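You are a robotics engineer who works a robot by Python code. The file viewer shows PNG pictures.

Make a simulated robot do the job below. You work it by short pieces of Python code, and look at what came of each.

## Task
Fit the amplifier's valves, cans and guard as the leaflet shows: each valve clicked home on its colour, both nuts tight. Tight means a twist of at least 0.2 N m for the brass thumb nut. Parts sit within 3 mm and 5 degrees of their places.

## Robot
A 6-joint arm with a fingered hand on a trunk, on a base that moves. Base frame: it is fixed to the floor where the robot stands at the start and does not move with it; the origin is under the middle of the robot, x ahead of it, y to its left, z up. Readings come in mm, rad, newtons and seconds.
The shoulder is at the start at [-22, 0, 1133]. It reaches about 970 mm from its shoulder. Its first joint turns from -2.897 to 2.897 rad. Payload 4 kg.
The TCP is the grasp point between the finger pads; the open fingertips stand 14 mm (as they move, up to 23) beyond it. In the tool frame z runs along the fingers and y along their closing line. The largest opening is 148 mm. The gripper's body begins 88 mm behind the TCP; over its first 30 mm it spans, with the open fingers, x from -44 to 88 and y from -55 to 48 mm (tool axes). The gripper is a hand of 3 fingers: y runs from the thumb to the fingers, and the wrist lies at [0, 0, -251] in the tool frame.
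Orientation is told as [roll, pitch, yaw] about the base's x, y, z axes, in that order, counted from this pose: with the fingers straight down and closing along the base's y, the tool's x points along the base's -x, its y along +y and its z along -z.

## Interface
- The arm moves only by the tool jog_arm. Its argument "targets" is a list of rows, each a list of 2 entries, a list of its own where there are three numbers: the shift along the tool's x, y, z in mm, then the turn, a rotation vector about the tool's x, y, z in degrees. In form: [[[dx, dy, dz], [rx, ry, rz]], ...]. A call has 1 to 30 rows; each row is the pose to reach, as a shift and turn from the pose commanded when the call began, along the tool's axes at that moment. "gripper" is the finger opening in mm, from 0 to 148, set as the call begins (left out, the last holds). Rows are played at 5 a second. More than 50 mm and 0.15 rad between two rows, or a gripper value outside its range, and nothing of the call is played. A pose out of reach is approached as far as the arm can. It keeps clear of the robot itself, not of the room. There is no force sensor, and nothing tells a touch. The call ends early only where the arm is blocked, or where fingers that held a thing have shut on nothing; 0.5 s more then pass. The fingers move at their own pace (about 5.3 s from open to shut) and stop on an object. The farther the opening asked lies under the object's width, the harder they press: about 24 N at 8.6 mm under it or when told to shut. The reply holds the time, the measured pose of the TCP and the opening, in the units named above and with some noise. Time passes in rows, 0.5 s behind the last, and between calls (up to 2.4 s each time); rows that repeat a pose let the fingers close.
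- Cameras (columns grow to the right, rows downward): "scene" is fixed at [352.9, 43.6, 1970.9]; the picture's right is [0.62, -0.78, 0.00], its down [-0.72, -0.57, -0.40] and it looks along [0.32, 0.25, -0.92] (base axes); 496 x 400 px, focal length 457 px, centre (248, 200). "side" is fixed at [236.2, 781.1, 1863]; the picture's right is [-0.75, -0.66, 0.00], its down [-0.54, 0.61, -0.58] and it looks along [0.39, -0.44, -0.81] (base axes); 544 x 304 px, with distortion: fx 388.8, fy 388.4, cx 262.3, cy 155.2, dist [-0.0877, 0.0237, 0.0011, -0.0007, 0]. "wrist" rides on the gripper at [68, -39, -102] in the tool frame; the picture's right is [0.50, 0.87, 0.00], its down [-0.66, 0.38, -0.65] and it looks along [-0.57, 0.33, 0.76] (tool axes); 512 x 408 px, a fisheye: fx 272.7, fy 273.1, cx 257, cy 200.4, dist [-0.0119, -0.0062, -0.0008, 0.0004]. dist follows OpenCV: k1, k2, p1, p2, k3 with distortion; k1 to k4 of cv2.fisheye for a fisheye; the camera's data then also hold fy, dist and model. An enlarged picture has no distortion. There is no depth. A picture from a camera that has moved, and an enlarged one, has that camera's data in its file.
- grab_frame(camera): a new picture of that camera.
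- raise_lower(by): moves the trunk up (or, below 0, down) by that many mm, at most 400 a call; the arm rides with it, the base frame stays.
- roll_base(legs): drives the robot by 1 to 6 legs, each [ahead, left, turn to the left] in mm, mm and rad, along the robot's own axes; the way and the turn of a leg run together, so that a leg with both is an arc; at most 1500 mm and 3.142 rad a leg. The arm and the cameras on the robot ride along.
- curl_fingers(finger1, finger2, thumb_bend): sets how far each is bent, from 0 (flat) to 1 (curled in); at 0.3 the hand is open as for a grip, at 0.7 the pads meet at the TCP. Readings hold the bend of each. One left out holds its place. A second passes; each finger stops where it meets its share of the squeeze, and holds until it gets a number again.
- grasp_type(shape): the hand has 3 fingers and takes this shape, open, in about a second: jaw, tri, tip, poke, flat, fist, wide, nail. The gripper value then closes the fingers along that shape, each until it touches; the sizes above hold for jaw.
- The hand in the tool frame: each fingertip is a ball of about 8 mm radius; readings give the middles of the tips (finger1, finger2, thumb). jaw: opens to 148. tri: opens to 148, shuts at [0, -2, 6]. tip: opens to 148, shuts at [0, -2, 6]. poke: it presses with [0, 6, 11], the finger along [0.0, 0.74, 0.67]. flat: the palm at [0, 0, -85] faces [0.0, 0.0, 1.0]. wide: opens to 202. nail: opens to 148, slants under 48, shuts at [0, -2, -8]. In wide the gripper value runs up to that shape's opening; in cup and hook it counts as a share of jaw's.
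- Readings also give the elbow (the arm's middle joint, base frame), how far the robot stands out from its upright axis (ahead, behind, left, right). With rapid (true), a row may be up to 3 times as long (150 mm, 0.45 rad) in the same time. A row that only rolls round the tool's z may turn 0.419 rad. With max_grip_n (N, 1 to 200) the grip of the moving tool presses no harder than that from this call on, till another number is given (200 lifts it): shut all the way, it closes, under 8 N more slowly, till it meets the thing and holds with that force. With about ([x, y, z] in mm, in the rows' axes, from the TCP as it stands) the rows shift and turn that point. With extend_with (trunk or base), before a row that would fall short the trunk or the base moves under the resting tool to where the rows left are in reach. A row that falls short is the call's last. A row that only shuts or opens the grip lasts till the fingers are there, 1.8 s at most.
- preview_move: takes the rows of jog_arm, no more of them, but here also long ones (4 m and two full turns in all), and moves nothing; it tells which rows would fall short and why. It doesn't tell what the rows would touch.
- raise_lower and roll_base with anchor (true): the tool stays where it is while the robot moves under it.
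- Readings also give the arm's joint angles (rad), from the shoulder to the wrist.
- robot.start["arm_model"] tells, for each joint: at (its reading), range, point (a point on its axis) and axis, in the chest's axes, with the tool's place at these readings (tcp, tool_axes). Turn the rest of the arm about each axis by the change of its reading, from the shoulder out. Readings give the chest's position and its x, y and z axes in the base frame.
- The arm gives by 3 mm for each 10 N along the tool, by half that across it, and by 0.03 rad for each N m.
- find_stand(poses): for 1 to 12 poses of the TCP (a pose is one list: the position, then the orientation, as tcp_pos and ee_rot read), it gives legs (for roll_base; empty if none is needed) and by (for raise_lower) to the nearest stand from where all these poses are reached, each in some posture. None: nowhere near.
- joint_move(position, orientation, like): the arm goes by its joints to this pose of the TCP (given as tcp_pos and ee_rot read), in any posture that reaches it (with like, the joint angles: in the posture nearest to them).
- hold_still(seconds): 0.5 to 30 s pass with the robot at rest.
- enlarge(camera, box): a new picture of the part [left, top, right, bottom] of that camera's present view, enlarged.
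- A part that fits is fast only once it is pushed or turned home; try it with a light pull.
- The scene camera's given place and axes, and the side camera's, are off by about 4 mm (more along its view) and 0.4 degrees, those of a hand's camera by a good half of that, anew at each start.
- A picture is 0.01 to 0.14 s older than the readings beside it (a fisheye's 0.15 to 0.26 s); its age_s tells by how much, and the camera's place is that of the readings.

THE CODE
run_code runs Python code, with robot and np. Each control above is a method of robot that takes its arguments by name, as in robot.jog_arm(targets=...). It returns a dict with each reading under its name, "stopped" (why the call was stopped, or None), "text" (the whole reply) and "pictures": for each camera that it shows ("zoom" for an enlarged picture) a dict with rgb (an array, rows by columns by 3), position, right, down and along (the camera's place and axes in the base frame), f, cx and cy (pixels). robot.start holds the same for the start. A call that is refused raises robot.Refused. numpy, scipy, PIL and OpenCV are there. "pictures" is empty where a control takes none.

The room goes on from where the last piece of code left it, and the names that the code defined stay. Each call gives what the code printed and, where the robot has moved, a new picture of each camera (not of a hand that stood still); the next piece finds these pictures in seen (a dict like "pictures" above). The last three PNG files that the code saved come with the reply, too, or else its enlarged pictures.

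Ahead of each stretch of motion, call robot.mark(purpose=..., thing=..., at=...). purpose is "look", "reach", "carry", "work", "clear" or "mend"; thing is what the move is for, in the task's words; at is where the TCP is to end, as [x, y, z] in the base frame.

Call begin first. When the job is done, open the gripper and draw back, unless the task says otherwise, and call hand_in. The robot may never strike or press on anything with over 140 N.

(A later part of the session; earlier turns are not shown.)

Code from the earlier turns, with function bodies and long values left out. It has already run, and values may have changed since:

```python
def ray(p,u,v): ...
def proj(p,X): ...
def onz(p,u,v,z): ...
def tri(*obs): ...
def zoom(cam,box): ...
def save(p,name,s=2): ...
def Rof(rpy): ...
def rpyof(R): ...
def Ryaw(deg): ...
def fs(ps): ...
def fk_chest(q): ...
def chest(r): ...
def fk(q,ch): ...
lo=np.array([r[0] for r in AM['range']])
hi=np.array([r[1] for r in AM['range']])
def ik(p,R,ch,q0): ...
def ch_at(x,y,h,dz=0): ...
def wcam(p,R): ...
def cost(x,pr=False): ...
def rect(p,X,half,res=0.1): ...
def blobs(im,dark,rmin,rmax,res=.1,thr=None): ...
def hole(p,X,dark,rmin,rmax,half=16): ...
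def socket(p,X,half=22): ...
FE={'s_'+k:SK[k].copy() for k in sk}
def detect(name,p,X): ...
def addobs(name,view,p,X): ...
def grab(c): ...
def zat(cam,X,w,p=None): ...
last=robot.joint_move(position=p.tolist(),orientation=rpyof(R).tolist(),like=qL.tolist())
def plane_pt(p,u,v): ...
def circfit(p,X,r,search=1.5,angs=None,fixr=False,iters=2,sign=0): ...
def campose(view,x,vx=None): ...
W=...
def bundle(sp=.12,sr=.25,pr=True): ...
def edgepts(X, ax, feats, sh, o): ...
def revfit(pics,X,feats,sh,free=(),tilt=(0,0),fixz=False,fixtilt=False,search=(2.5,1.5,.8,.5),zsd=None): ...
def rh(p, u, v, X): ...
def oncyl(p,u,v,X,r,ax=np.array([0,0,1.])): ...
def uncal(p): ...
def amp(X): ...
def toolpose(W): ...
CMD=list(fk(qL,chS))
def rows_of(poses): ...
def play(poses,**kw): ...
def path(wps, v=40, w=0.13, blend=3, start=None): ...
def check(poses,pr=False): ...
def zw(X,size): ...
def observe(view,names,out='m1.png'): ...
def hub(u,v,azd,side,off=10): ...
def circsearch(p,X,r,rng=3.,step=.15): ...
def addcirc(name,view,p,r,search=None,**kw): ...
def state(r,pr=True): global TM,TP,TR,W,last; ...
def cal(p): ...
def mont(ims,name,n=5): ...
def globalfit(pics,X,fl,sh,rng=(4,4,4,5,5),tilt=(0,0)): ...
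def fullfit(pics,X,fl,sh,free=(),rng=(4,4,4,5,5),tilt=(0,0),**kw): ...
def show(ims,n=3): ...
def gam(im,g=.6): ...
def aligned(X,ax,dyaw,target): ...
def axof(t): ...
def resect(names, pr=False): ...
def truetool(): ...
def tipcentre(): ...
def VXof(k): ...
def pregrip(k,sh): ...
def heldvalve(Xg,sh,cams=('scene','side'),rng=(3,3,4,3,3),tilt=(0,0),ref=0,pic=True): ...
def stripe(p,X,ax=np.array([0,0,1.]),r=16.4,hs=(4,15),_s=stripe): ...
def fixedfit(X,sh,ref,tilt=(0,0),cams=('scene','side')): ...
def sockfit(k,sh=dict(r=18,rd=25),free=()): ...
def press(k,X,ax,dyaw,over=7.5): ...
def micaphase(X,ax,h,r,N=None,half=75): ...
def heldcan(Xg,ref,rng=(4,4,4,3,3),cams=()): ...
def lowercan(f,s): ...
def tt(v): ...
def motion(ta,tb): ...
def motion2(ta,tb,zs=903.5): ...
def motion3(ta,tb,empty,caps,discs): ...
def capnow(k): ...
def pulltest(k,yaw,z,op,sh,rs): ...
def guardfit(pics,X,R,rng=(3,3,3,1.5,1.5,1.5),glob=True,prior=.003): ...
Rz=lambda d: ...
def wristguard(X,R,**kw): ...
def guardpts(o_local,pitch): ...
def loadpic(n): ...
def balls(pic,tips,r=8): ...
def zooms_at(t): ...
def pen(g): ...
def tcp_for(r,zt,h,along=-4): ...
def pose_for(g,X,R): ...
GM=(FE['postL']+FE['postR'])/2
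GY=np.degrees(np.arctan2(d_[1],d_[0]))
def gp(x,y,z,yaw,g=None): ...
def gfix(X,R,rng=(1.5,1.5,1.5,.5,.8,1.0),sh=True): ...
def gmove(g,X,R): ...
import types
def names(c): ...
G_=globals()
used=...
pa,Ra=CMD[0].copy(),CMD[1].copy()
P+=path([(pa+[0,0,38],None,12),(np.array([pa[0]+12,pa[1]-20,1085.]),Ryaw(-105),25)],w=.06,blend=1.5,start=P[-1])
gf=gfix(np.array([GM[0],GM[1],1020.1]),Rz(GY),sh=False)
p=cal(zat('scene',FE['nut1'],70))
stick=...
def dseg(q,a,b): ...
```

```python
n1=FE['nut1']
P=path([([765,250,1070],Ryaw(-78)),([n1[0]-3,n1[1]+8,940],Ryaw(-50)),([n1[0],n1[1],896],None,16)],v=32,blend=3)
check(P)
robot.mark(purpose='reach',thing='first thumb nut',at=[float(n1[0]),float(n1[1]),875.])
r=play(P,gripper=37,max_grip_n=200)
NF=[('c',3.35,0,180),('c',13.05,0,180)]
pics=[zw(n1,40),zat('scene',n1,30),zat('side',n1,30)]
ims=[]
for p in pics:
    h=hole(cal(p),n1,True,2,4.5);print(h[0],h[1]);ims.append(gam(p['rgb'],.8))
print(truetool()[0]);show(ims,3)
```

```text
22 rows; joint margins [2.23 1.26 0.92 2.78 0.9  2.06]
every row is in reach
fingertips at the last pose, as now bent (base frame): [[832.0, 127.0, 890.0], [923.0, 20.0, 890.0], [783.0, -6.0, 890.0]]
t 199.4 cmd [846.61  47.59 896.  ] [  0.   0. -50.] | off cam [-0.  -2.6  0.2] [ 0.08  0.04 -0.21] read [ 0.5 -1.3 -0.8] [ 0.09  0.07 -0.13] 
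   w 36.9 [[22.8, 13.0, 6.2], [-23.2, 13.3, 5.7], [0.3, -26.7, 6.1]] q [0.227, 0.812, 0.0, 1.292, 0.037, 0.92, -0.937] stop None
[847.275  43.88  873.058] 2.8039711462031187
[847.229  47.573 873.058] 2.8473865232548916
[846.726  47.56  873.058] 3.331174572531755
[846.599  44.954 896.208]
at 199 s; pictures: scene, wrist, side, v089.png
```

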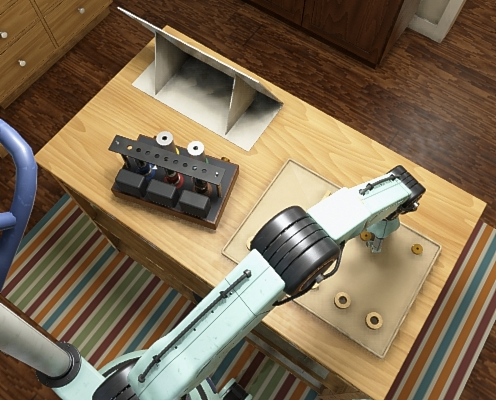

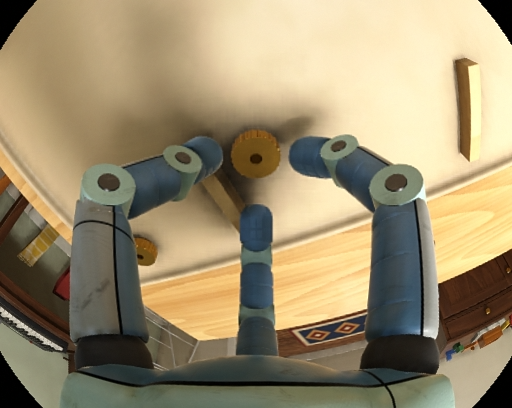

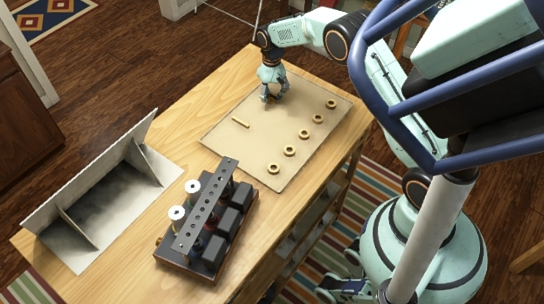

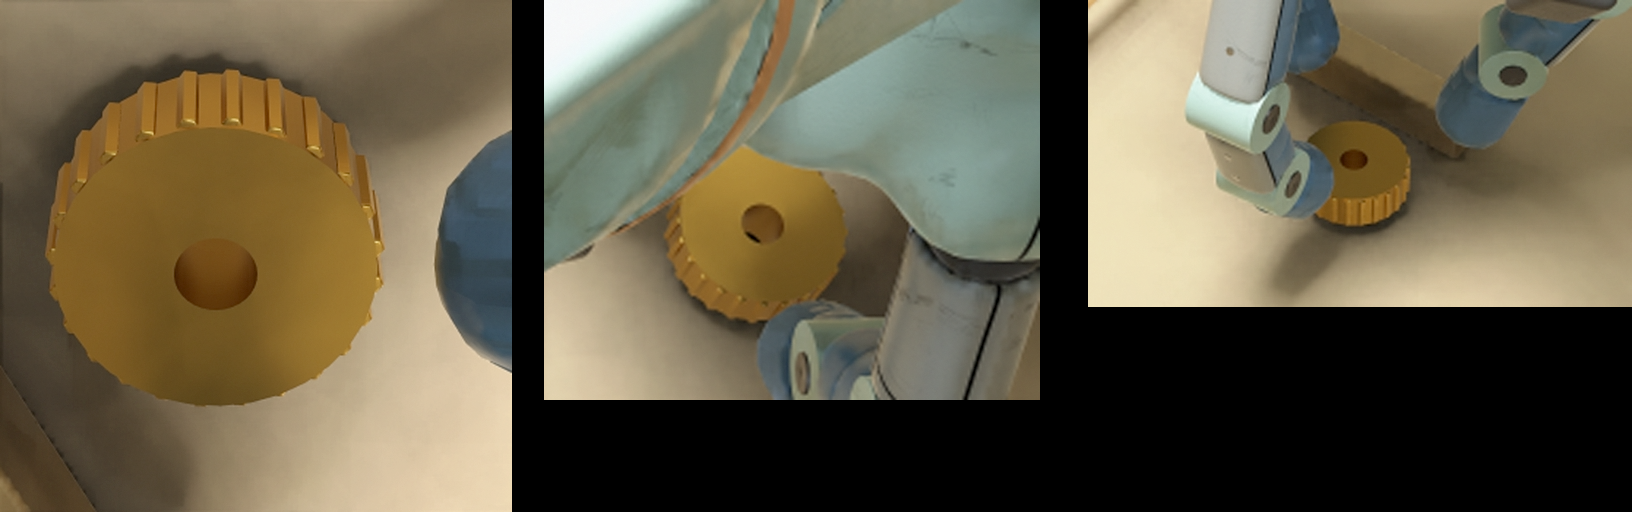

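```python
p=cal(zw(n1,40));ims=[]
for z in(872,873.06,874,875):
    X0_=onz(p,216,274,z)
    a=circfit(p,X0_,3.35,search=.8);b=circfit(p,X0_,13,search=.8);print(z,a[0].round(2),a[1],b[0].round(2),b[1])
print(toolpose(p)[0],TP)
show([a[2],b[2]],2)
```

```text
872 [847.08  44.03 872.  ] (3.4, 1.0) [847.05  44.03 872.  ] (13.17, 0.58)
873.06 [846.46  44.26 873.06] (3.37, 1.0) [846.42  44.26 873.06] (13.08, 0.56)
874 [845.91  44.46 874.  ] (3.35, 1.0) [845.64  44.56 874.  ] (13.19, 0.46)
875 [845.32  44.68 875.  ] (3.32, 1.0) [845.05  44.8  875.  ] (13.1, 0.48)
[846.091  44.769 896.353] [846.599  44.954 896.208]
at 199 s; pictures: v090.png
```

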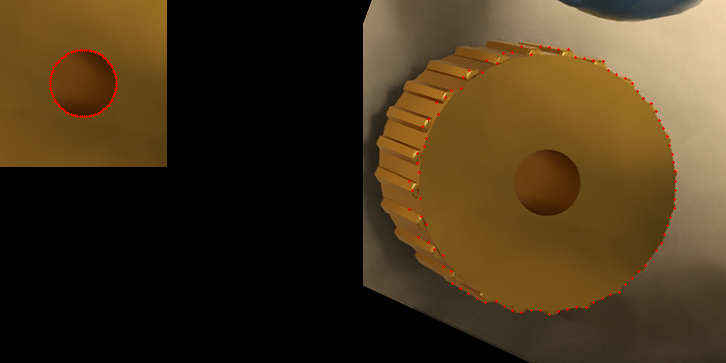

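```python
pg=np.array([n1[0]-.4,n1[1]-.4,874.8])
r=play(path([(pg,None)],v=8,blend=1.5))
def nutw(Xg,pr=True,rng=(3,3,3,3,3),tilt=(0,0)):
    z=zw(Xg-[0,0,3],36);f=fullfit([z],Xg,[NF],{},rng=rng,tilt=tilt)
    c=cal(z);A=np.stack([c['right'],c['down'],c['along']],1);p_,R_=truetool()
    f['Xt']=R_.T@(f['X']-p_);f['at']=R_.T@f['ax'];f['z']=z;print(' nut in tool',f['Xt'].round(2),np.degrees(f['at'][:2]).round(2));return f
NF=[('c',3.35,0,180),('c',13.0,0,180)]
f0=nutw(np.array([TP[0],TP[1],873.5]));show(f0['ims'],1)
```

```text
t 200.7 cmd [846.21  47.19 874.8 ] [  0.   0. -50.] | off cam [-0.9 -0.6  0.4] [ 0.1   0.12 -0.15] read [ 0.7  0.4 -0.1] [ 0.09  0.07 -0.13] 
   w 36.9 [[22.8, 13.0, 6.2], [-23.2, 13.3, 5.7], [0.3, -26.7, 6.1]] q [0.225, 0.843, 0.0, 1.299, 0.037, 0.881, -0.937] stop None
fit [845.81  46.79 874.8 ] tilt [ 0.54 -0.1 ] {} [0.88]
 nut in tool [-0.16  0.54  0.41] [-0.28  0.32]
at 201 s; pictures: scene, wrist, side, v091.png
```

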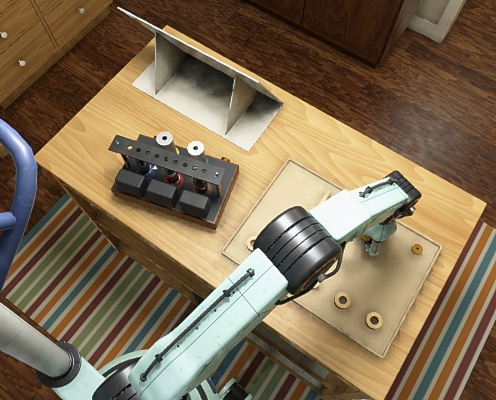

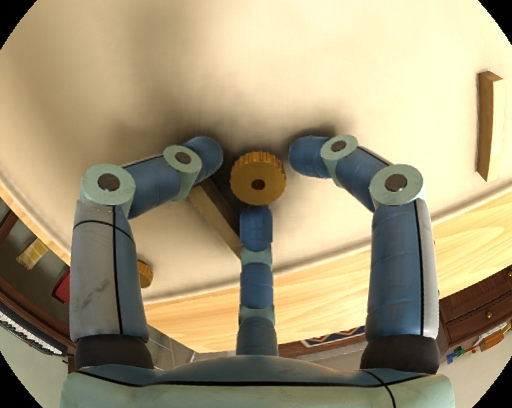

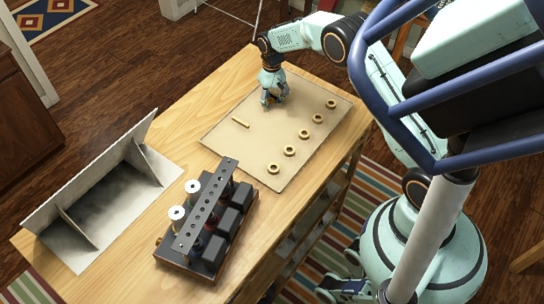

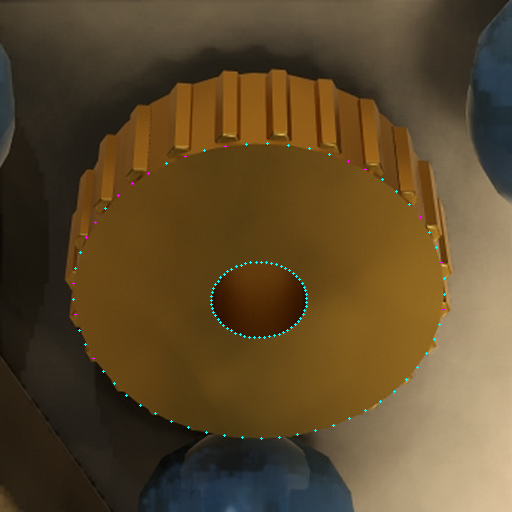

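```python
r=play([(CMD[0].copy(),CMD[1].copy())],gripper=16,max_grip_n=14)
f1=nutw(TP+TR@f0['Xt'])
ok=np.abs(np.degrees(f1['at'][:2])).max()<3 and last['width']>18
if ok:
    robot.mark(purpose='carry',thing='first thumb nut',at=[float(FE['postL'][0]),float(FE['postL'][1]),1042.])
    r=play(path([(CMD[0]+[0,0,28],None)],v=9,blend=1.5))
    f2=nutw(TP+TR@f1['Xt']);show(f1['ims']+f2['ims'],2)
else: show(f1['ims'],1)
```

```text
t 202.0 cmd [846.21  47.19 874.8 ] [  0.   0. -50.] | off cam [-0.8 -0.6  0.5] [ 0.09  0.1  -0.15] read [0.8 0.3 0. ] [ 0.09  0.07 -0.13] 
   w 22.0 [[17.1, 9.5, 5.3], [-17.3, 9.3, 5.0], [-0.5, -14.5, 5.1]] q [0.225, 0.841, 0.0, 1.299, 0.037, 0.881, -0.937] stop None
fit [846.56  47.81 876.57] tilt [-0.02 -0.16] {} [0.78]
 nut in tool [ 0.25  1.68 -1.24] [ 0.02 -0.14]
t 203.3 cmd [846.21  47.19 902.8 ] [  0.   0. -50.] | off cam [ 1.2 -0.3  0.8] [ 0.04 -0.08 -0.28] read [0.1 0.3 1.1] [ 0.    0.   -0.13] 
   w 22.1 [[17.1, 9.5, 5.3], [-16.2, 10.0, 5.3], [-0.5, -14.5, 5.1]] q [0.227, 0.798, 0.0, 1.295, 0.035, 0.929, -0.937] stop None
fit [849.12  48.47 904.48] tilt [0.53 0.8 ] {} [0.78]
 nut in tool [ 0.11  2.34 -0.9 ] [0.26 1.  ]
at 203 s; pictures: scene, wrist, side, v092.png
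```

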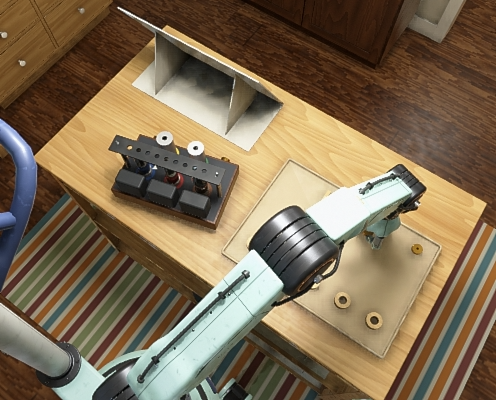

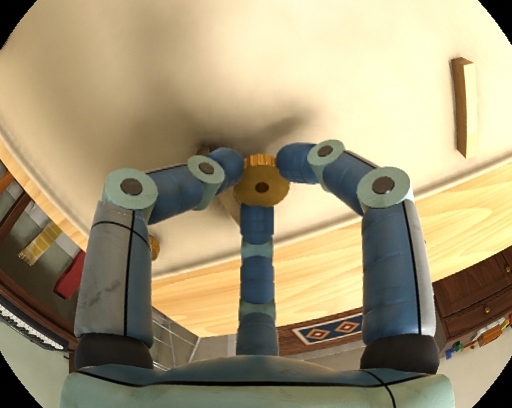

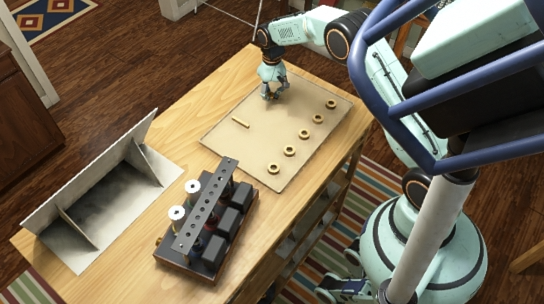

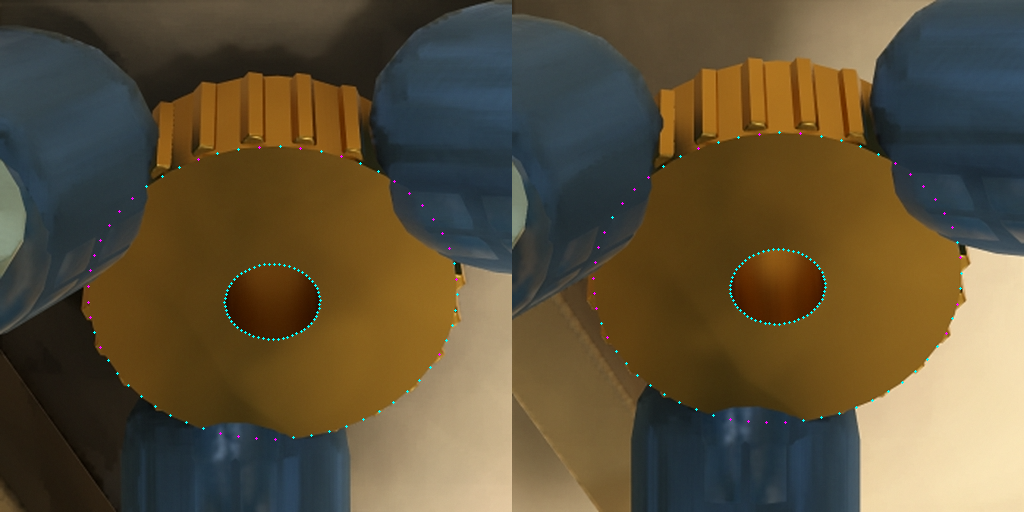

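```python
print(lo,hi)
PL=FE['postL'];XT=f2['Xt'].copy()
def npose(post,ztop,psi,dxy=(0,0),Xt=None):
    R_=Ryaw(psi);return np.array([post[0]+dxy[0],post[1]+dxy[1],ztop])-R_@(XT if Xt is None else Xt),R_
P=path([([830,110,1000],Ryaw(-22)),([775,270,1085],Ryaw(22)),([PL[0]+8,PL[1]-18,1085],Ryaw(116)),npose(PL,1061.5,120)+(14,)],v=38,w=.135,blend=3)
check(P)
r=play(P)
f3=nutw(TP+TR@XT)
zs=[zw(PL+[0,0,3],60),zat('scene',PL+[0,0,12],40),zat('side',PL+[0,0,12],40)]
show(f3['ims']+[gam(z['rgb'],.7) for z in zs],4)
```

```text
[-2.862 -1.466  0.     0.035 -2.862 -2.007 -3.002] [2.862 2.059 0.    2.566 2.862 2.007 3.002]
27 rows; joint margins [1.93 1.28 0.98 2.75 0.81 0.31]
every row is in reach
fingertips at the last pose, as now bent (base frame): [[609.0, 623.0, 1055.0], [592.0, 652.0, 1055.0], [622.0, 650.0, 1055.0]]
t 209.0 cmd [ 608.88  642.86 1060.6 ] [  0.   0. 120.] | off cam [ 0.2 -0.1  0.1] [-0.05  0.02 -0.07] read [ 0.4  1.6 -1.2] [-0.11  0.07 -0.14] 
   w 22.5 [[16.1, 11.5, 5.0], [-16.2, 10.0, 5.3], [-0.5, -14.5, 5.1]] q [-0.927, 0.571, 0.0, 1.319, -0.108, 1.18, -2.695] stop None
fit [ 606.84  641.99 1061.54] tilt [-0.89 -0.32] {} [0.79]
 nut in tool [-0.44  2.38 -0.85] [-0.13  0.97]
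at 209 s; pictures: scene, wrist, side, v093.png
```

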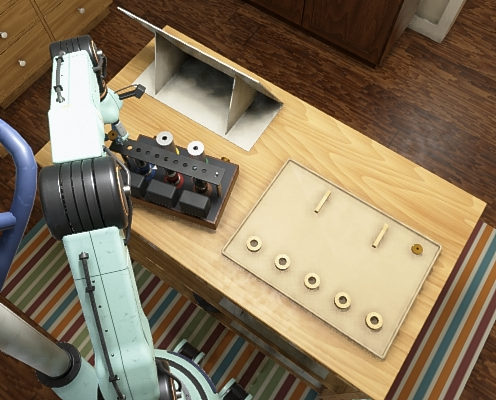

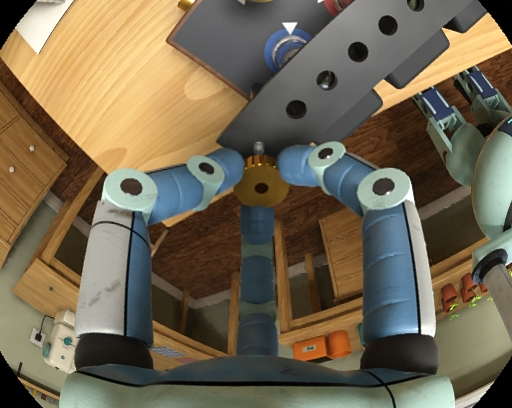

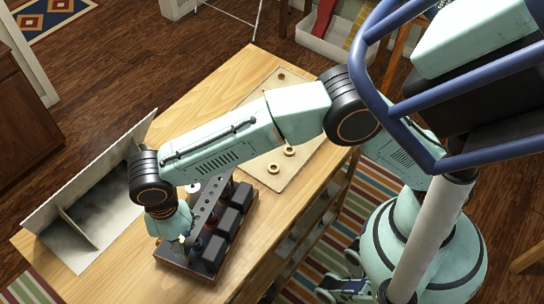

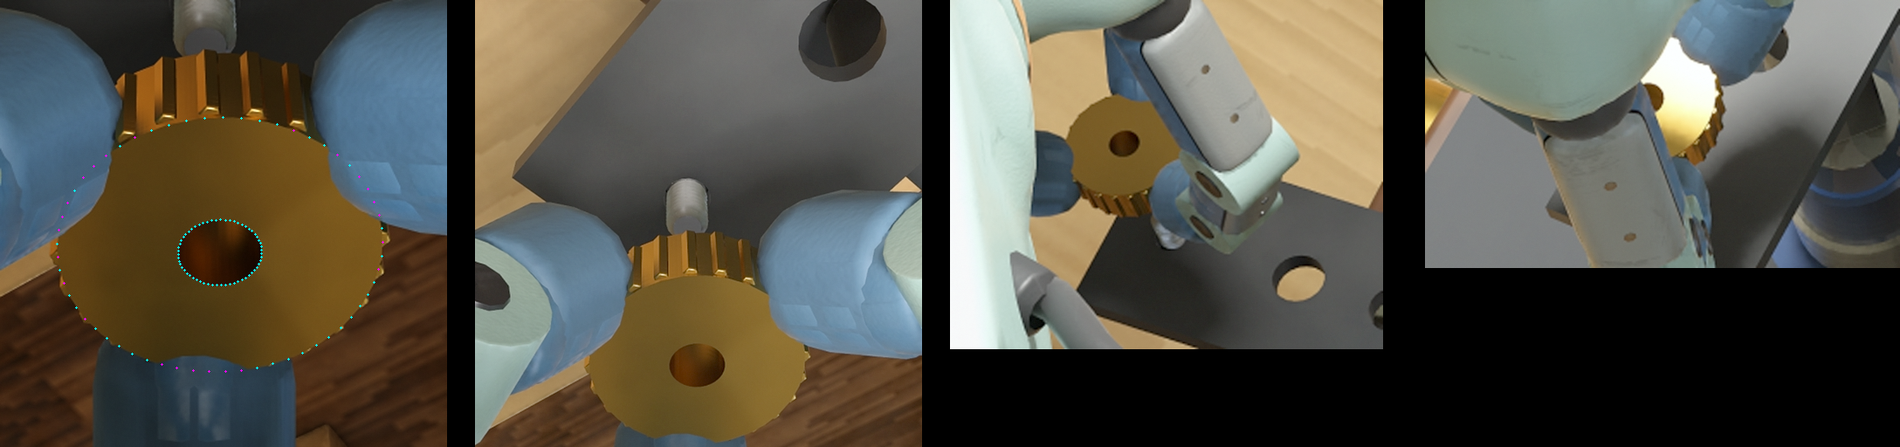

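```python
GX,GR=np.array([648.17,520.58,1019.9]),Rz(108.88)
def nutfix(Xg,cams=('scene','side'),rng=(2,2,2.5,.01,.01),tilt=(0,0)):
    zs=[zat(c,Xg,26) for c in cams];f=fullfit(zs,Xg,[NF]*len(zs),{},rng=rng,tilt=tilt,fixtilt=True);f['zs']=zs;return f
def samepose(z):
    # give a wrist enlargement the tool pose of W, so that the noise of the readings drops out between pictures
    p_,R_=toolpose(z);dR=TR@R_.T;return z
ff=nutfix(f3['X']-[0,0,1],tilt=f3['tilt']);print('fixed rel',(ff['X']-PL).round(2))
gg=guardfit([zw(GX+GR[:,0]*t,70) for t in(120,70,20)],GX,GR,rng=(2,2,2.5,.7,.7,1))
tow=lambda X:GX+GR@(gg['R'].T@(X-gg['X']))
print('wrist rel via guard',(tow(f3['X'])-PL).round(2))
zt=zw(PL,16);Xs=gg['X']+gg['R']@(GR.T@(PL-GX));st=revfit([zt],Xs,[('c',2.,0,120),('s',3.,-8,-3.5)],{},fixz=True,fixtilt=True,search=(.8,.5,.4));print('stud',Xs.round(2),st['X'].round(2),st['q'],'rel',(f3['X']-st['X']).round(2))
print([ (z['position']-W['position']).round(2) for z in (zt,f3['z'])])
show(ff['ims']+gg['ims']+st['ims'],3)
```

```text
fit [ 606.17  641.11 1060.63] tilt [-0.89 -0.32] {} [0.72, 0.31]
fixed rel [-0.73 -0.49 31.53]
guard [ 648.79  522.09 1020.56] yaw,pitch,roll [109.13  -0.08  -0.13] [0.65, 0.95, 0.94]
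wrist rel via guard [-0.09 -0.85 31.61]
stud [ 606.98  642.9  1029.93] [ 607.41  642.7  1029.93] [0.81] rel [-0.57 -0.71 31.61]
[array([0., 0., 0.]), array([0., 0., 0.])]
at 209 s; pictures: v094.png
```

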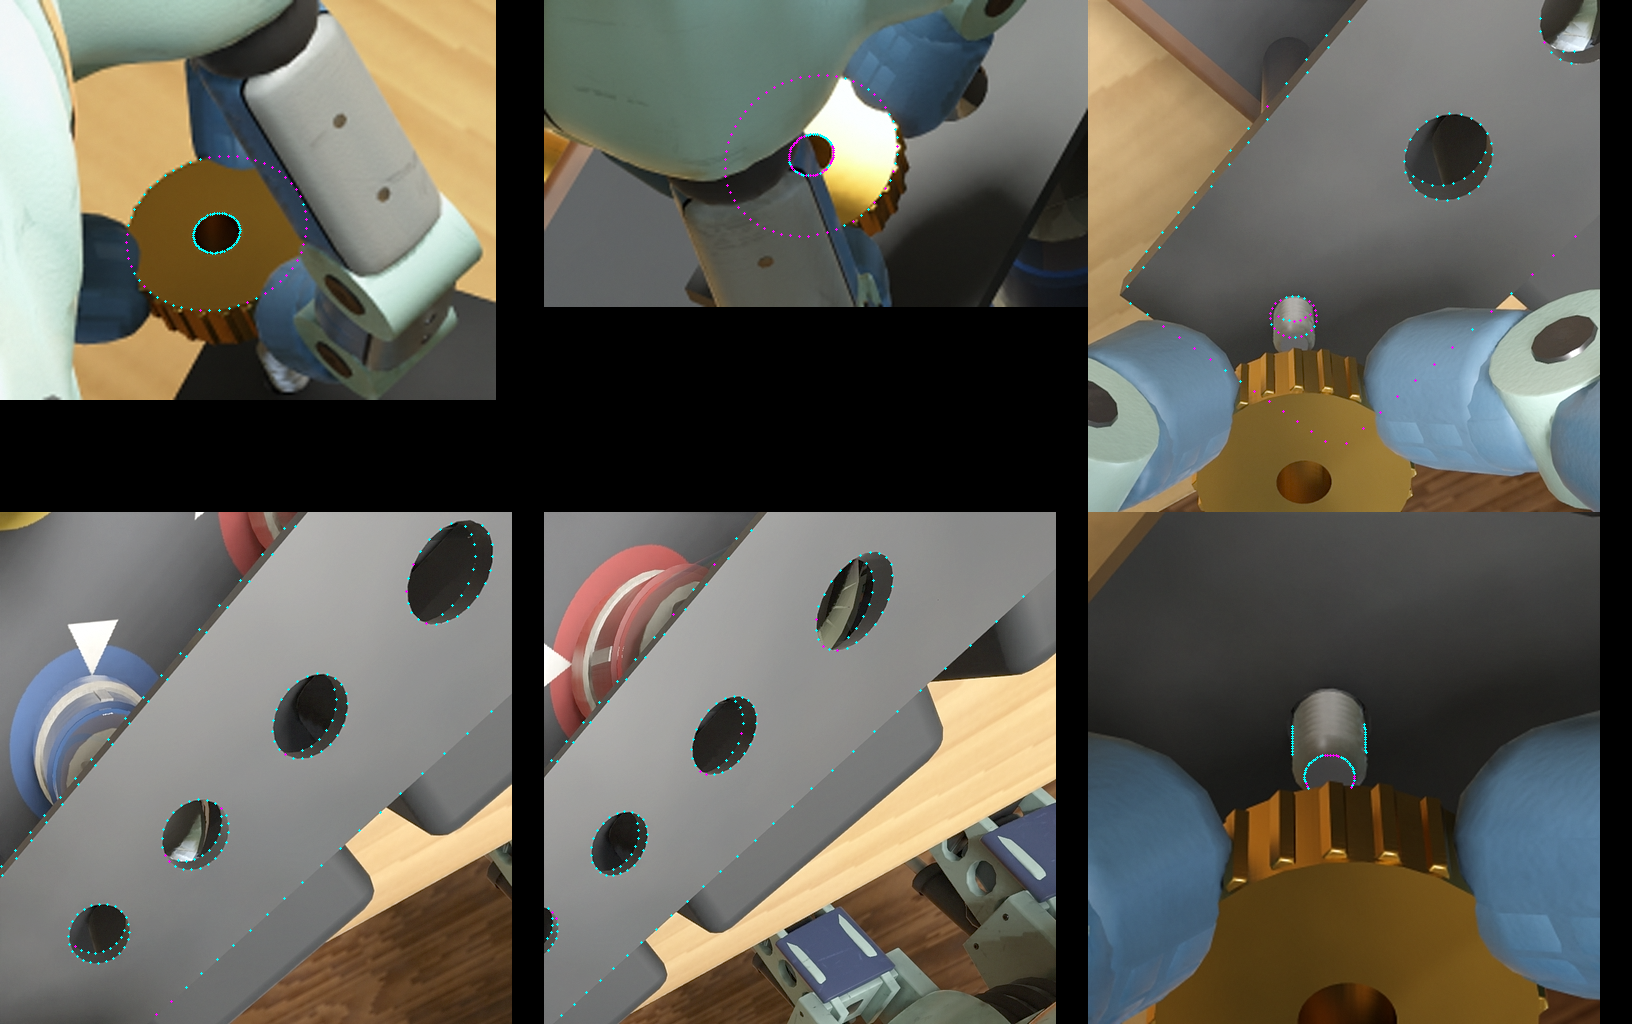

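```python
pa=CMD[0]+[.55,.55,0]
P=path([(pa-[0,0,14.5],None,7),(pa-[0,0,21],None,2)],blend=1.2)
r=play(P)
f4=nutw(TP+TR@f3['Xt'])
ff=nutfix(np.array([PL[0],PL[1],1040.]),rng=(2,2,3,.01,.01));print('fixed rel',(ff['X']-PL).round(2))
gg=guardfit([zw(GX+GR[:,0]*t,70) for t in(110,70,30)],GX,GR,rng=(2,2,2.5,.7,.7,1))
print('wrist rel via guard',(tow(f4['X'])-PL+[-.45,.15,0]).round(2))
show(f4['ims']+ff['ims']+gg['ims'],3)
```

```text
t 210.7 cmd [ 609.43  643.41 1039.6 ] [  0.   0. 120.] | off cam [0.4 0.3 1.4] [-0.01  0.08 -0.07] read [-0.8 -0.5  0.9] [-0.05 -0.03 -0.14] 
   w 22.1 [[15.2, 10.2, 5.1], [-16.2, 10.0, 5.3], [-0.5, -14.5, 5.1]] q [-0.923, 0.592, 0.0, 1.344, -0.11, 1.133, -2.693] stop None
fit [ 607.55  642.63 1041.69] tilt [-0.66 -0.7 ] {} [0.79]
 nut in tool [-0.22  2.48 -0.7 ] [0.24 1.  ]
fit [ 606.44  641.77 1040.04] tilt [-0.   -0.01] {} [0.7, 0.41]
fixed rel [-0.47  0.17 10.94]
guard [ 649.25  521.6  1021.74] yaw,pitch,roll [109.02   0.04   0.08] [0.61, 0.93, 0.89]
wrist rel via guard [-0.62  0.23 10.84]
at 211 s; pictures: scene, wrist, side, v095.png
```

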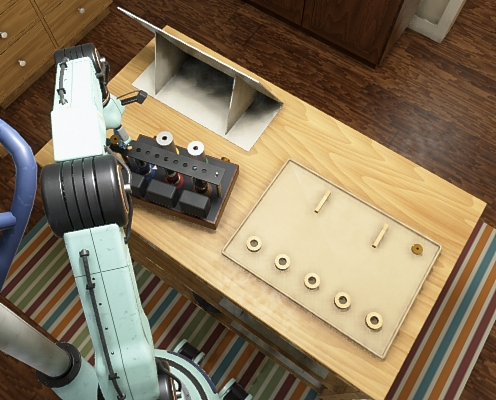

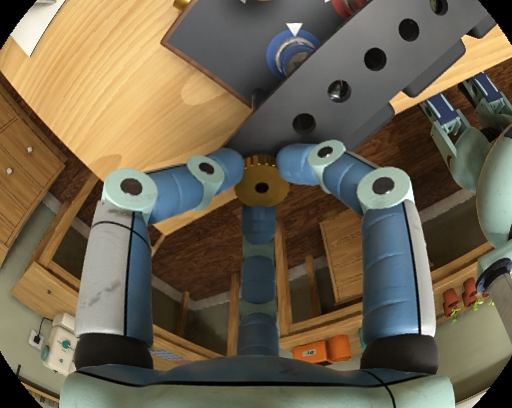

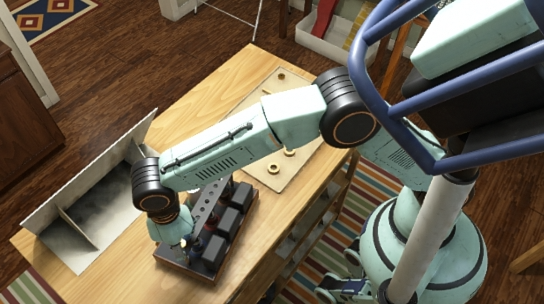

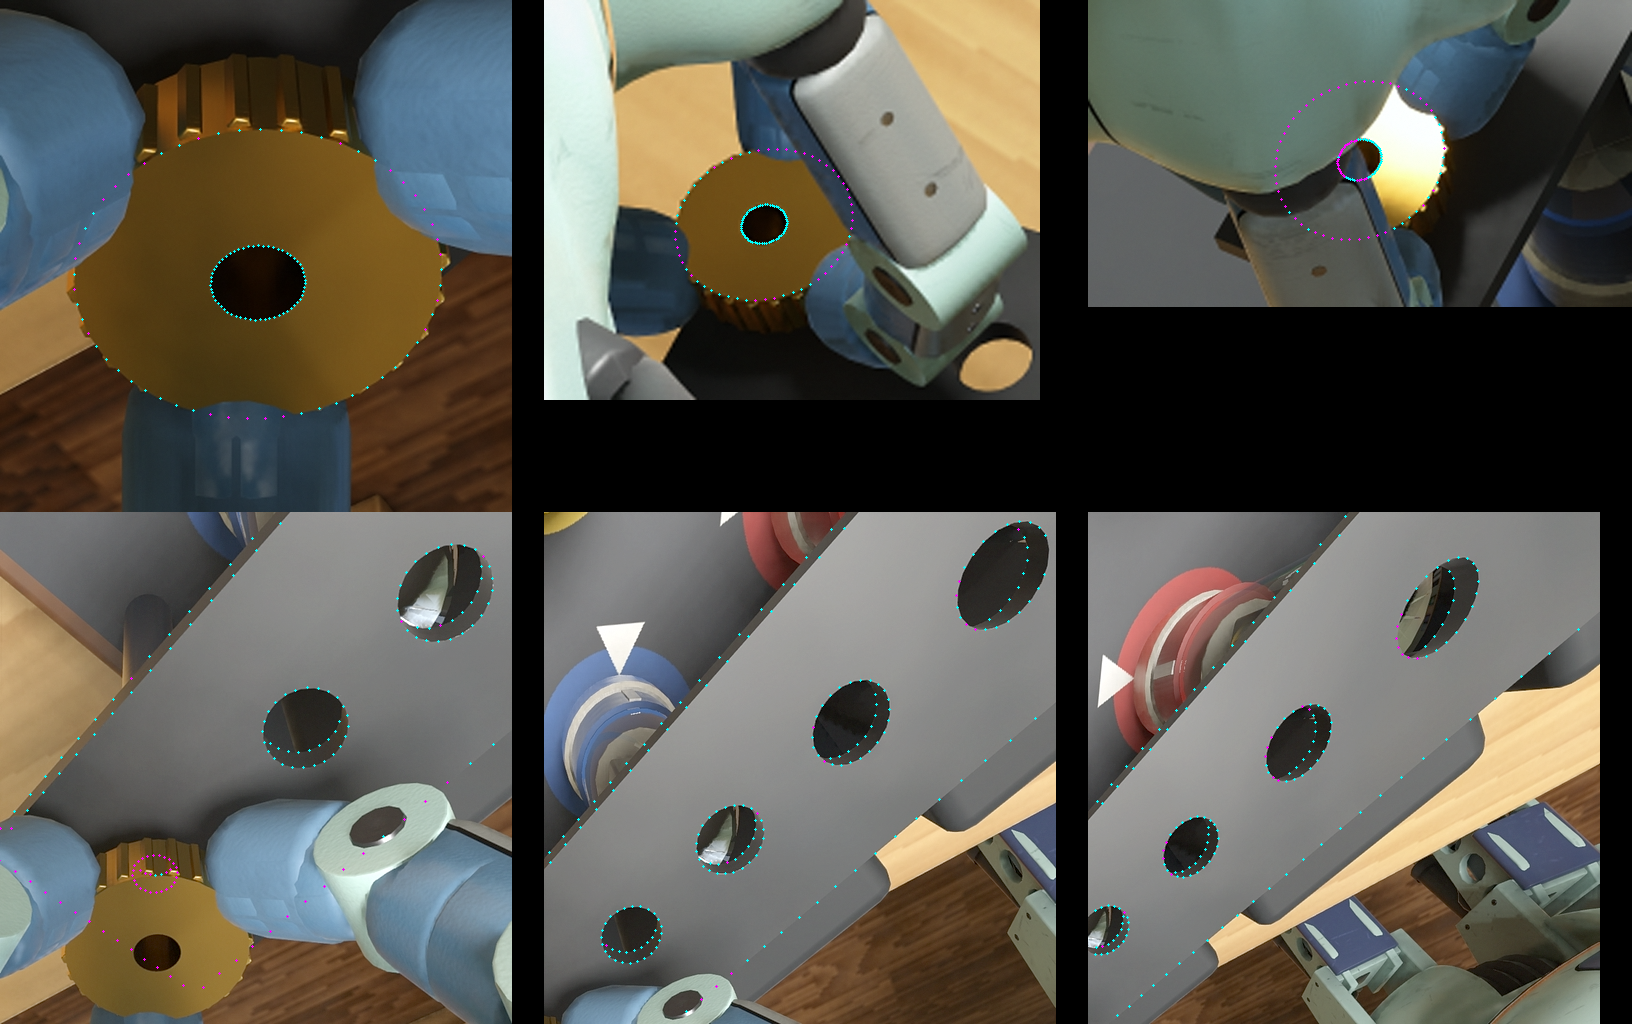

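```python
XT=np.array([-.1,2.4,-.8])
CC=CMD[0]+CMD[1]@XT+[.35,-.15,0];ZOFF=CC[2]-(PL[2]+10.6)
def turn(C0,C1,a0,a1,step=19,ease=2,Xt=None):
    # C0,C1: commanded place of the nut's top; a0,a1: yaw in degrees
    Xt=XT if Xt is None else Xt;T=abs(a1-a0)/step;n=int(np.ceil(T+ease));out=[]
    for t in np.arange(1,n+1)*(T+ease)/n:
        s=np.clip(t-np.linspace(0,ease,21),0,T).mean()/T;R_=Ryaw(a0+(a1-a0)*s);out.append((np.array(C0)+(np.array(C1)-C0)*s-R_@Xt,R_))
    return out
P=[(CC-[0,0,.8]-CMD[1]@XT,CMD[1].copy())]+turn(CC-[0,0,.8],CC-[0,0,2.1],120,-197,step=16,ease=3)
check(P)
robot.mark(purpose='work',thing='first thumb nut',at=[float(PL[0]),float(PL[1]),1035.])
r=play(P)
f5=nutw(TP+TR@f4['Xt'])
ff=nutfix(np.array([PL[0],PL[1],1038.5]),rng=(2,2,3,.01,.01));print('fixed rel',(ff['X']-PL).round(2))
gg=guardfit([zw(GX+GR[:,0]*t,70) for t in(125,80,20)],GX,GR,rng=(2,2,2.5,.7,.7,1))
print('wrist rel via guard',(tow(f5['X'])-PL+[-.45,.15,0]).round(2))
show(f5['ims']+ff['ims']+gg['ims'],3)
```

```text
24 rows; joint margins [1.93 1.47 1.2  2.75 0.87 0.16]
would fall short: row 14, 15, 16, 17, 18, 19, 20, 21, 22, 23, 24 (row 14: joint 6 at its end (1 is at the shoulder); short by 1.0 mm and 2.775 rad; another posture of the arm reaches the last pose; with extend_with the robot looks for a place from which the rows are in reach)
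fingertips at the last pose, as now bent (base frame): [[621.0, 630.0, 1032.0], [590.0, 640.0, 1032.0], [613.0, 659.0, 1032.0]]
t 216.0 cmd [ 608.45  644.41 1037.5 ] [  0.   0. 163.] | off cam [-0.1 -1.   0.2] [0.08 0.04 0.17] read [-0.   0.4 -0.9] [-0.08  0.14  0.24] 
   w 22.4 [[15.2, 10.2, 5.1], [-16.2, 10.0, 5.3], [-0.5, -14.5, 5.1]] q [-0.925, 0.595, 0.0, 1.347, -0.108, 1.127, 2.838] stop None
fit [ 607.72  641.11 1039.03] tilt [-0.21 -0.03] {} [0.79]
 nut in tool [ 0.01  2.36 -1.31] [-0.25  0.02]
fit [ 606.97  641.59 1037.14] tilt [ 0.01 -0.  ] {} [0.69, 0.66]
fixed rel [ 0.07 -0.01  8.05]
guard [ 648.46  520.22 1021.57] yaw,pitch,roll [108.9   -0.05   0.07] [0.36, 0.58, 0.92]
wrist rel via guard [0.09 0.04 8.15]
at 216 s; pictures: scene, wrist, side, v096.png
```

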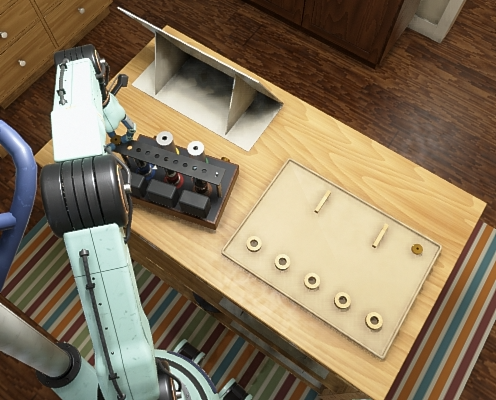

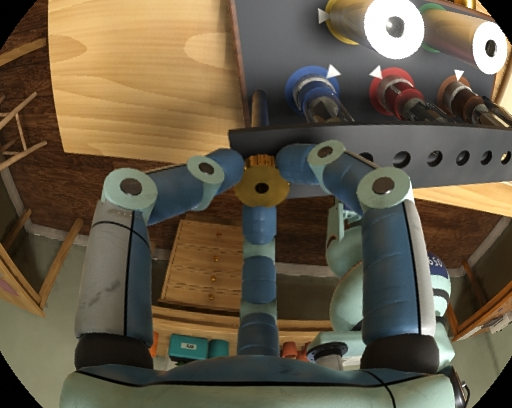

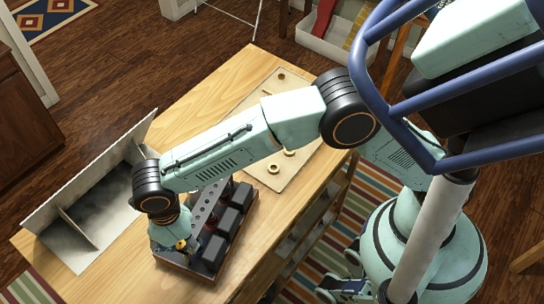

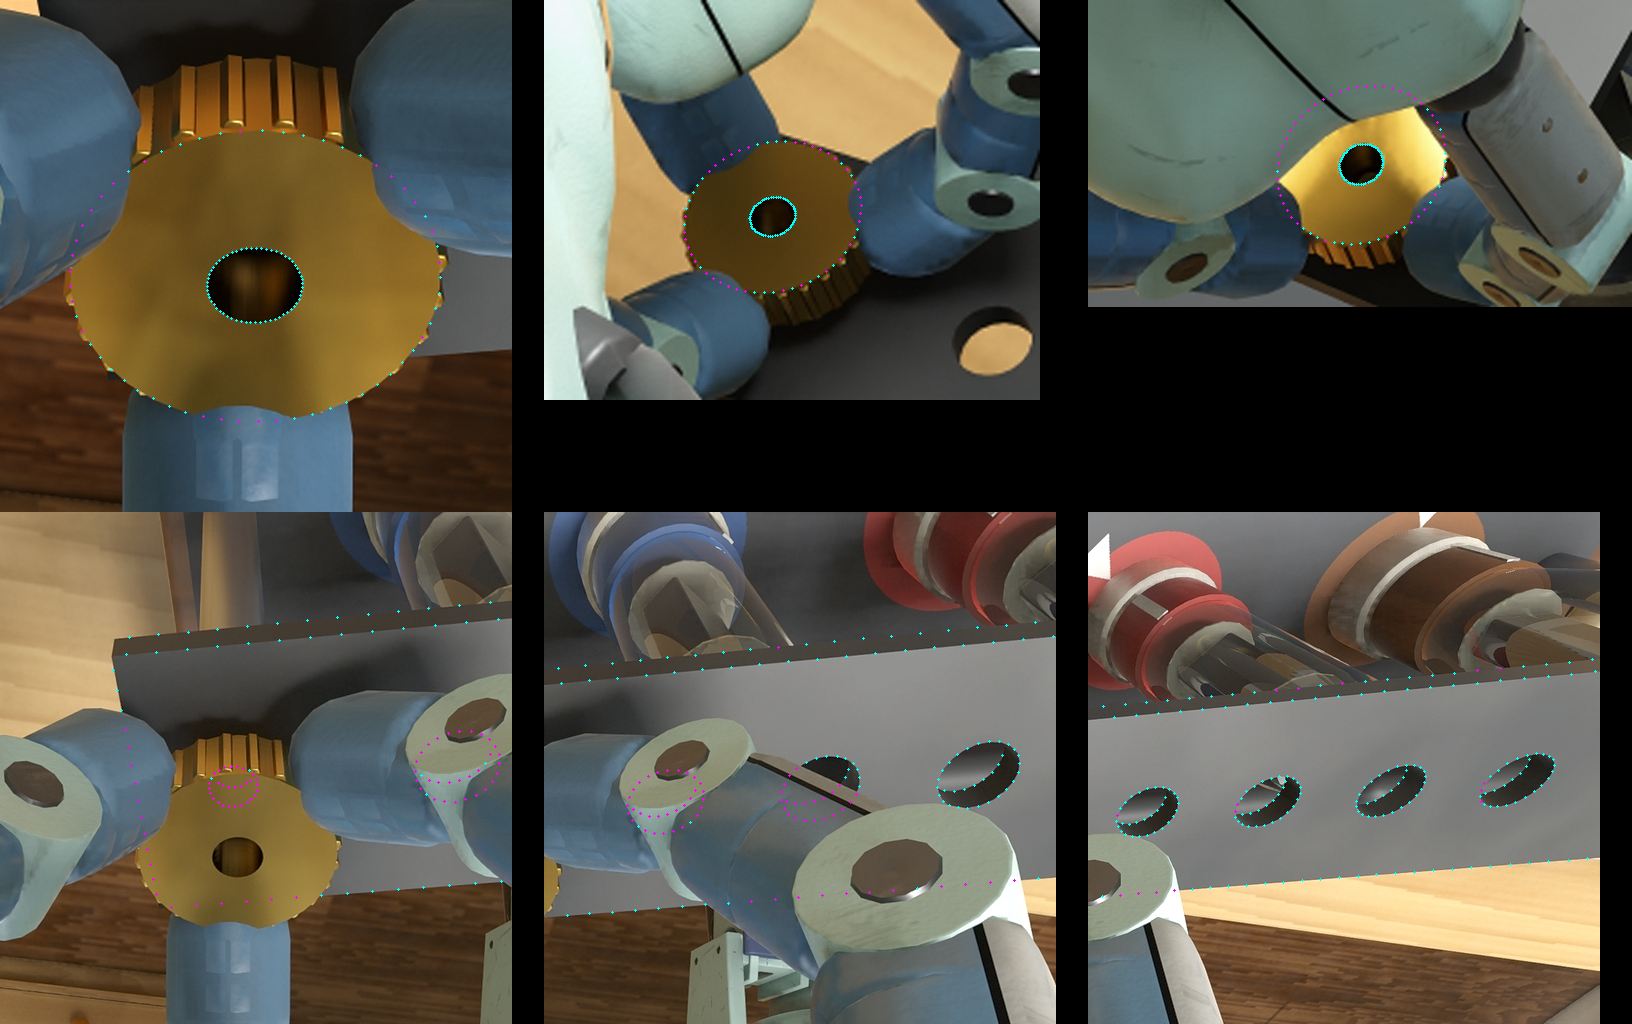

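```python
def hold(): return [(CMD[0].copy(),CMD[1].copy())]
def nutlook(post,zg,sgn=1,sh=True):
    global gg
    ff=nutfix(np.array([post[0],post[1],post[2]+zg]),rng=(1,1,2.5,.01,.01));print('fixed rel',(ff['X']-post).round(2))
    gg=guardfit([zw(GX+sgn*GR[:,0]*t,70) for t in(125,80,20)],GX,GR,rng=(2.5,2.5,3,.7,.7,1))
    Xg=gg['X']+gg['R']@(GR.T@(post+[0,0,zg]-GX))
    f=nutw(Xg,rng=(2,2,2.5,2,2));f['rel']=tow(f['X'])-post;print('wrist rel via guard',f['rel'].round(2));f['ff']=ff
    f['tool']=tow(truetool()[0]);print('true tool - cmd',(f['tool']-CMD[0]).round(2))
    if sh: show(f['ims']+ff['ims'],3)
    return f
C1=CC-[0,0,2.1]
r=play(hold(),gripper=35)
C2=C1+[0,0,2.0]
P=turn(C1+[0,0,.8],C2,-197,127,step=22,ease=2)
r=play(P)
f6=nutlook(PL,8.1)
```

```text
t 217.0 cmd [ 608.45  644.41 1037.5 ] [  0.   0. 163.] | off cam [-0.1 -0.9  0.2] [0.08 0.04 0.16] read [-0.   0.5 -1. ] [-0.08  0.14  0.12] 
   w 36.9 [[22.1, 12.5, 6.5], [-21.7, 12.9, 6.0], [0.0, -24.3, 5.2]] q [-0.925, 0.593, 0.0, 1.347, -0.108, 1.126, 2.838] stop None
t 220.8 cmd [ 609.63  643.51 1039.5 ] [  0.   0. 127.] | off cam [-0.3 -0.2  1.3] [-0.24  0.    0.33] read [ 0.1  0.4 -0.2] [-0.21 -0.01  0.25] 
   w 35.9 [[23.1, 13.3, 5.5], [-21.7, 12.9, 6.0], [-0.5, -25.7, 5.9]] q [-0.923, 0.595, 0.0, 1.34, -0.112, 1.136, -2.82] stop None
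fit [ 606.9   641.56 1037.17] tilt [0.01 0.  ] {} [0.78, 0.2]
fixed rel [-0.01 -0.04  8.07]
guard [ 649.88  521.6  1022.86] yaw,pitch,roll [109.87   0.08   0.02] [0.45, 0.82, 0.78]
fit [ 606.97  641.74 1039.9 ] tilt [-0.17 -0.06] {} [0.88]
 nut in tool [-0.21  2.84  0.88] [0.13 0.32]
wrist rel via guard [ 0.43 -0.18  8.02]
true tool - cmd [ 0.12 -0.59 -1.51]
at 221 s; pictures: scene, wrist, side, v097.png
```

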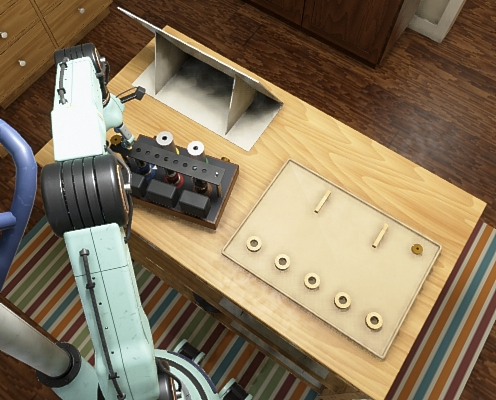

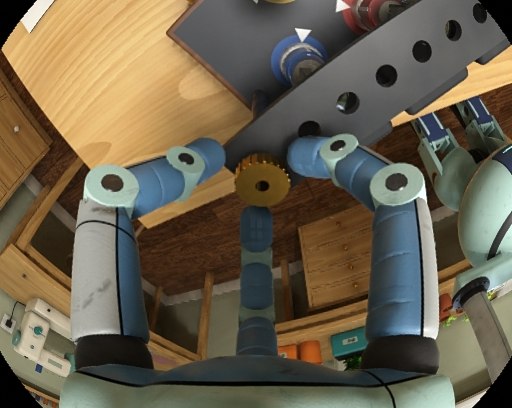

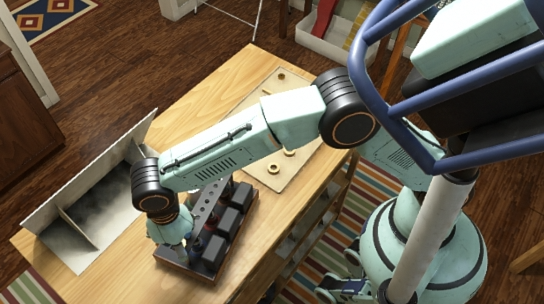

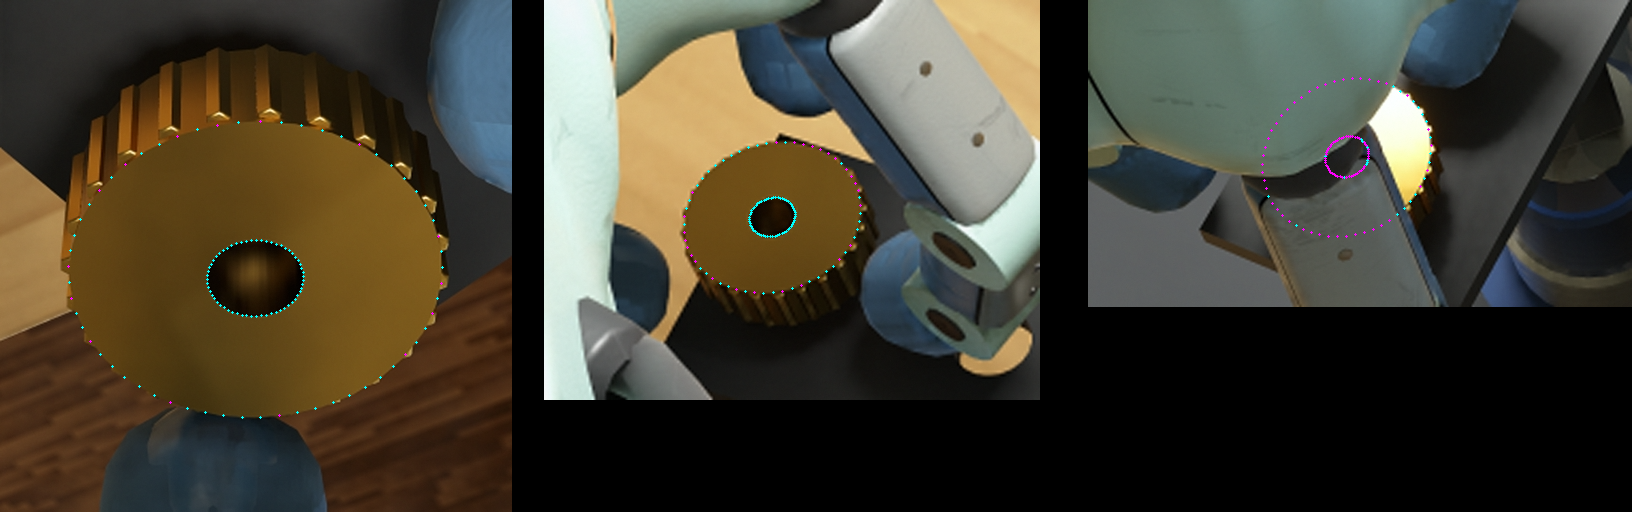

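```python
r=play(hold(),gripper=16,max_grip_n=14)
fa=nutw(TP+TR@f6['Xt'])
C3=C2-[0,0,1.6]
r=play(turn(C2-[0,0,.3],C3,127,-197,step=20,ease=2))
f7=nutlook(PL,6.5,sh=False);show(fa['ims']+f7['ims']+f7['ff']['ims'],4)
```

```text
t 222.1 cmd [ 609.63  643.51 1039.5 ] [  0.   0. 127.] | off cam [-0.2 -0.8 -0.2] [-0.23  0.07  0.16] read [-0.6 -0.4 -1.2] [-0.37  0.01  0.08] 
   w 22.7 [[16.5, 8.5, 5.8], [-17.1, 8.4, 5.3], [0.2, -15.5, 3.9]] q [-0.923, 0.595, 0.0, 1.342, -0.112, 1.136, -2.819] stop None
fit [ 607.73  641.64 1038.65] tilt [-0.04  0.11] {} [0.78]
 nut in tool [-0.15  2.01  0.62] [0.03 0.16]
t 226.4 cmd [ 608.45  644.41 1037.9 ] [  0.   0. 163.] | off cam [-0.4 -0.6  0.6] [-0.02 -0.06 -0.09] read [-0.   0.2 -0.8] [ 0.05 -0.02 -0.11] 
   w 22.4 [[16.5, 8.5, 5.8], [-16.4, 8.8, 6.0], [0.2, -15.5, 3.9]] q [-0.925, 0.592, 0.0, 1.349, -0.11, 1.127, 2.843] stop None
fit [ 606.96  641.6  1036.26] tilt [-0.  0.] {} [0.68, 0.63]
fixed rel [ 0.05 -0.    7.16]
guard [ 647.99  521.41 1022.58] yaw,pitch,roll [108.61  -0.26  -0.41] [0.34, 0.56, 0.89]
fit [ 607.23  641.69 1038.13] tilt [-0.03  0.08] {} [0.81]
 nut in tool [-0.17  2.31  0.4 ] [ 0.01 -0.07]
wrist rel via guard [ 0.01 -0.84  5.78]
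true tool - cmd [-0.69 -1.49 -2.64]
at 226 s; pictures: scene, wrist, side, v098.png
```

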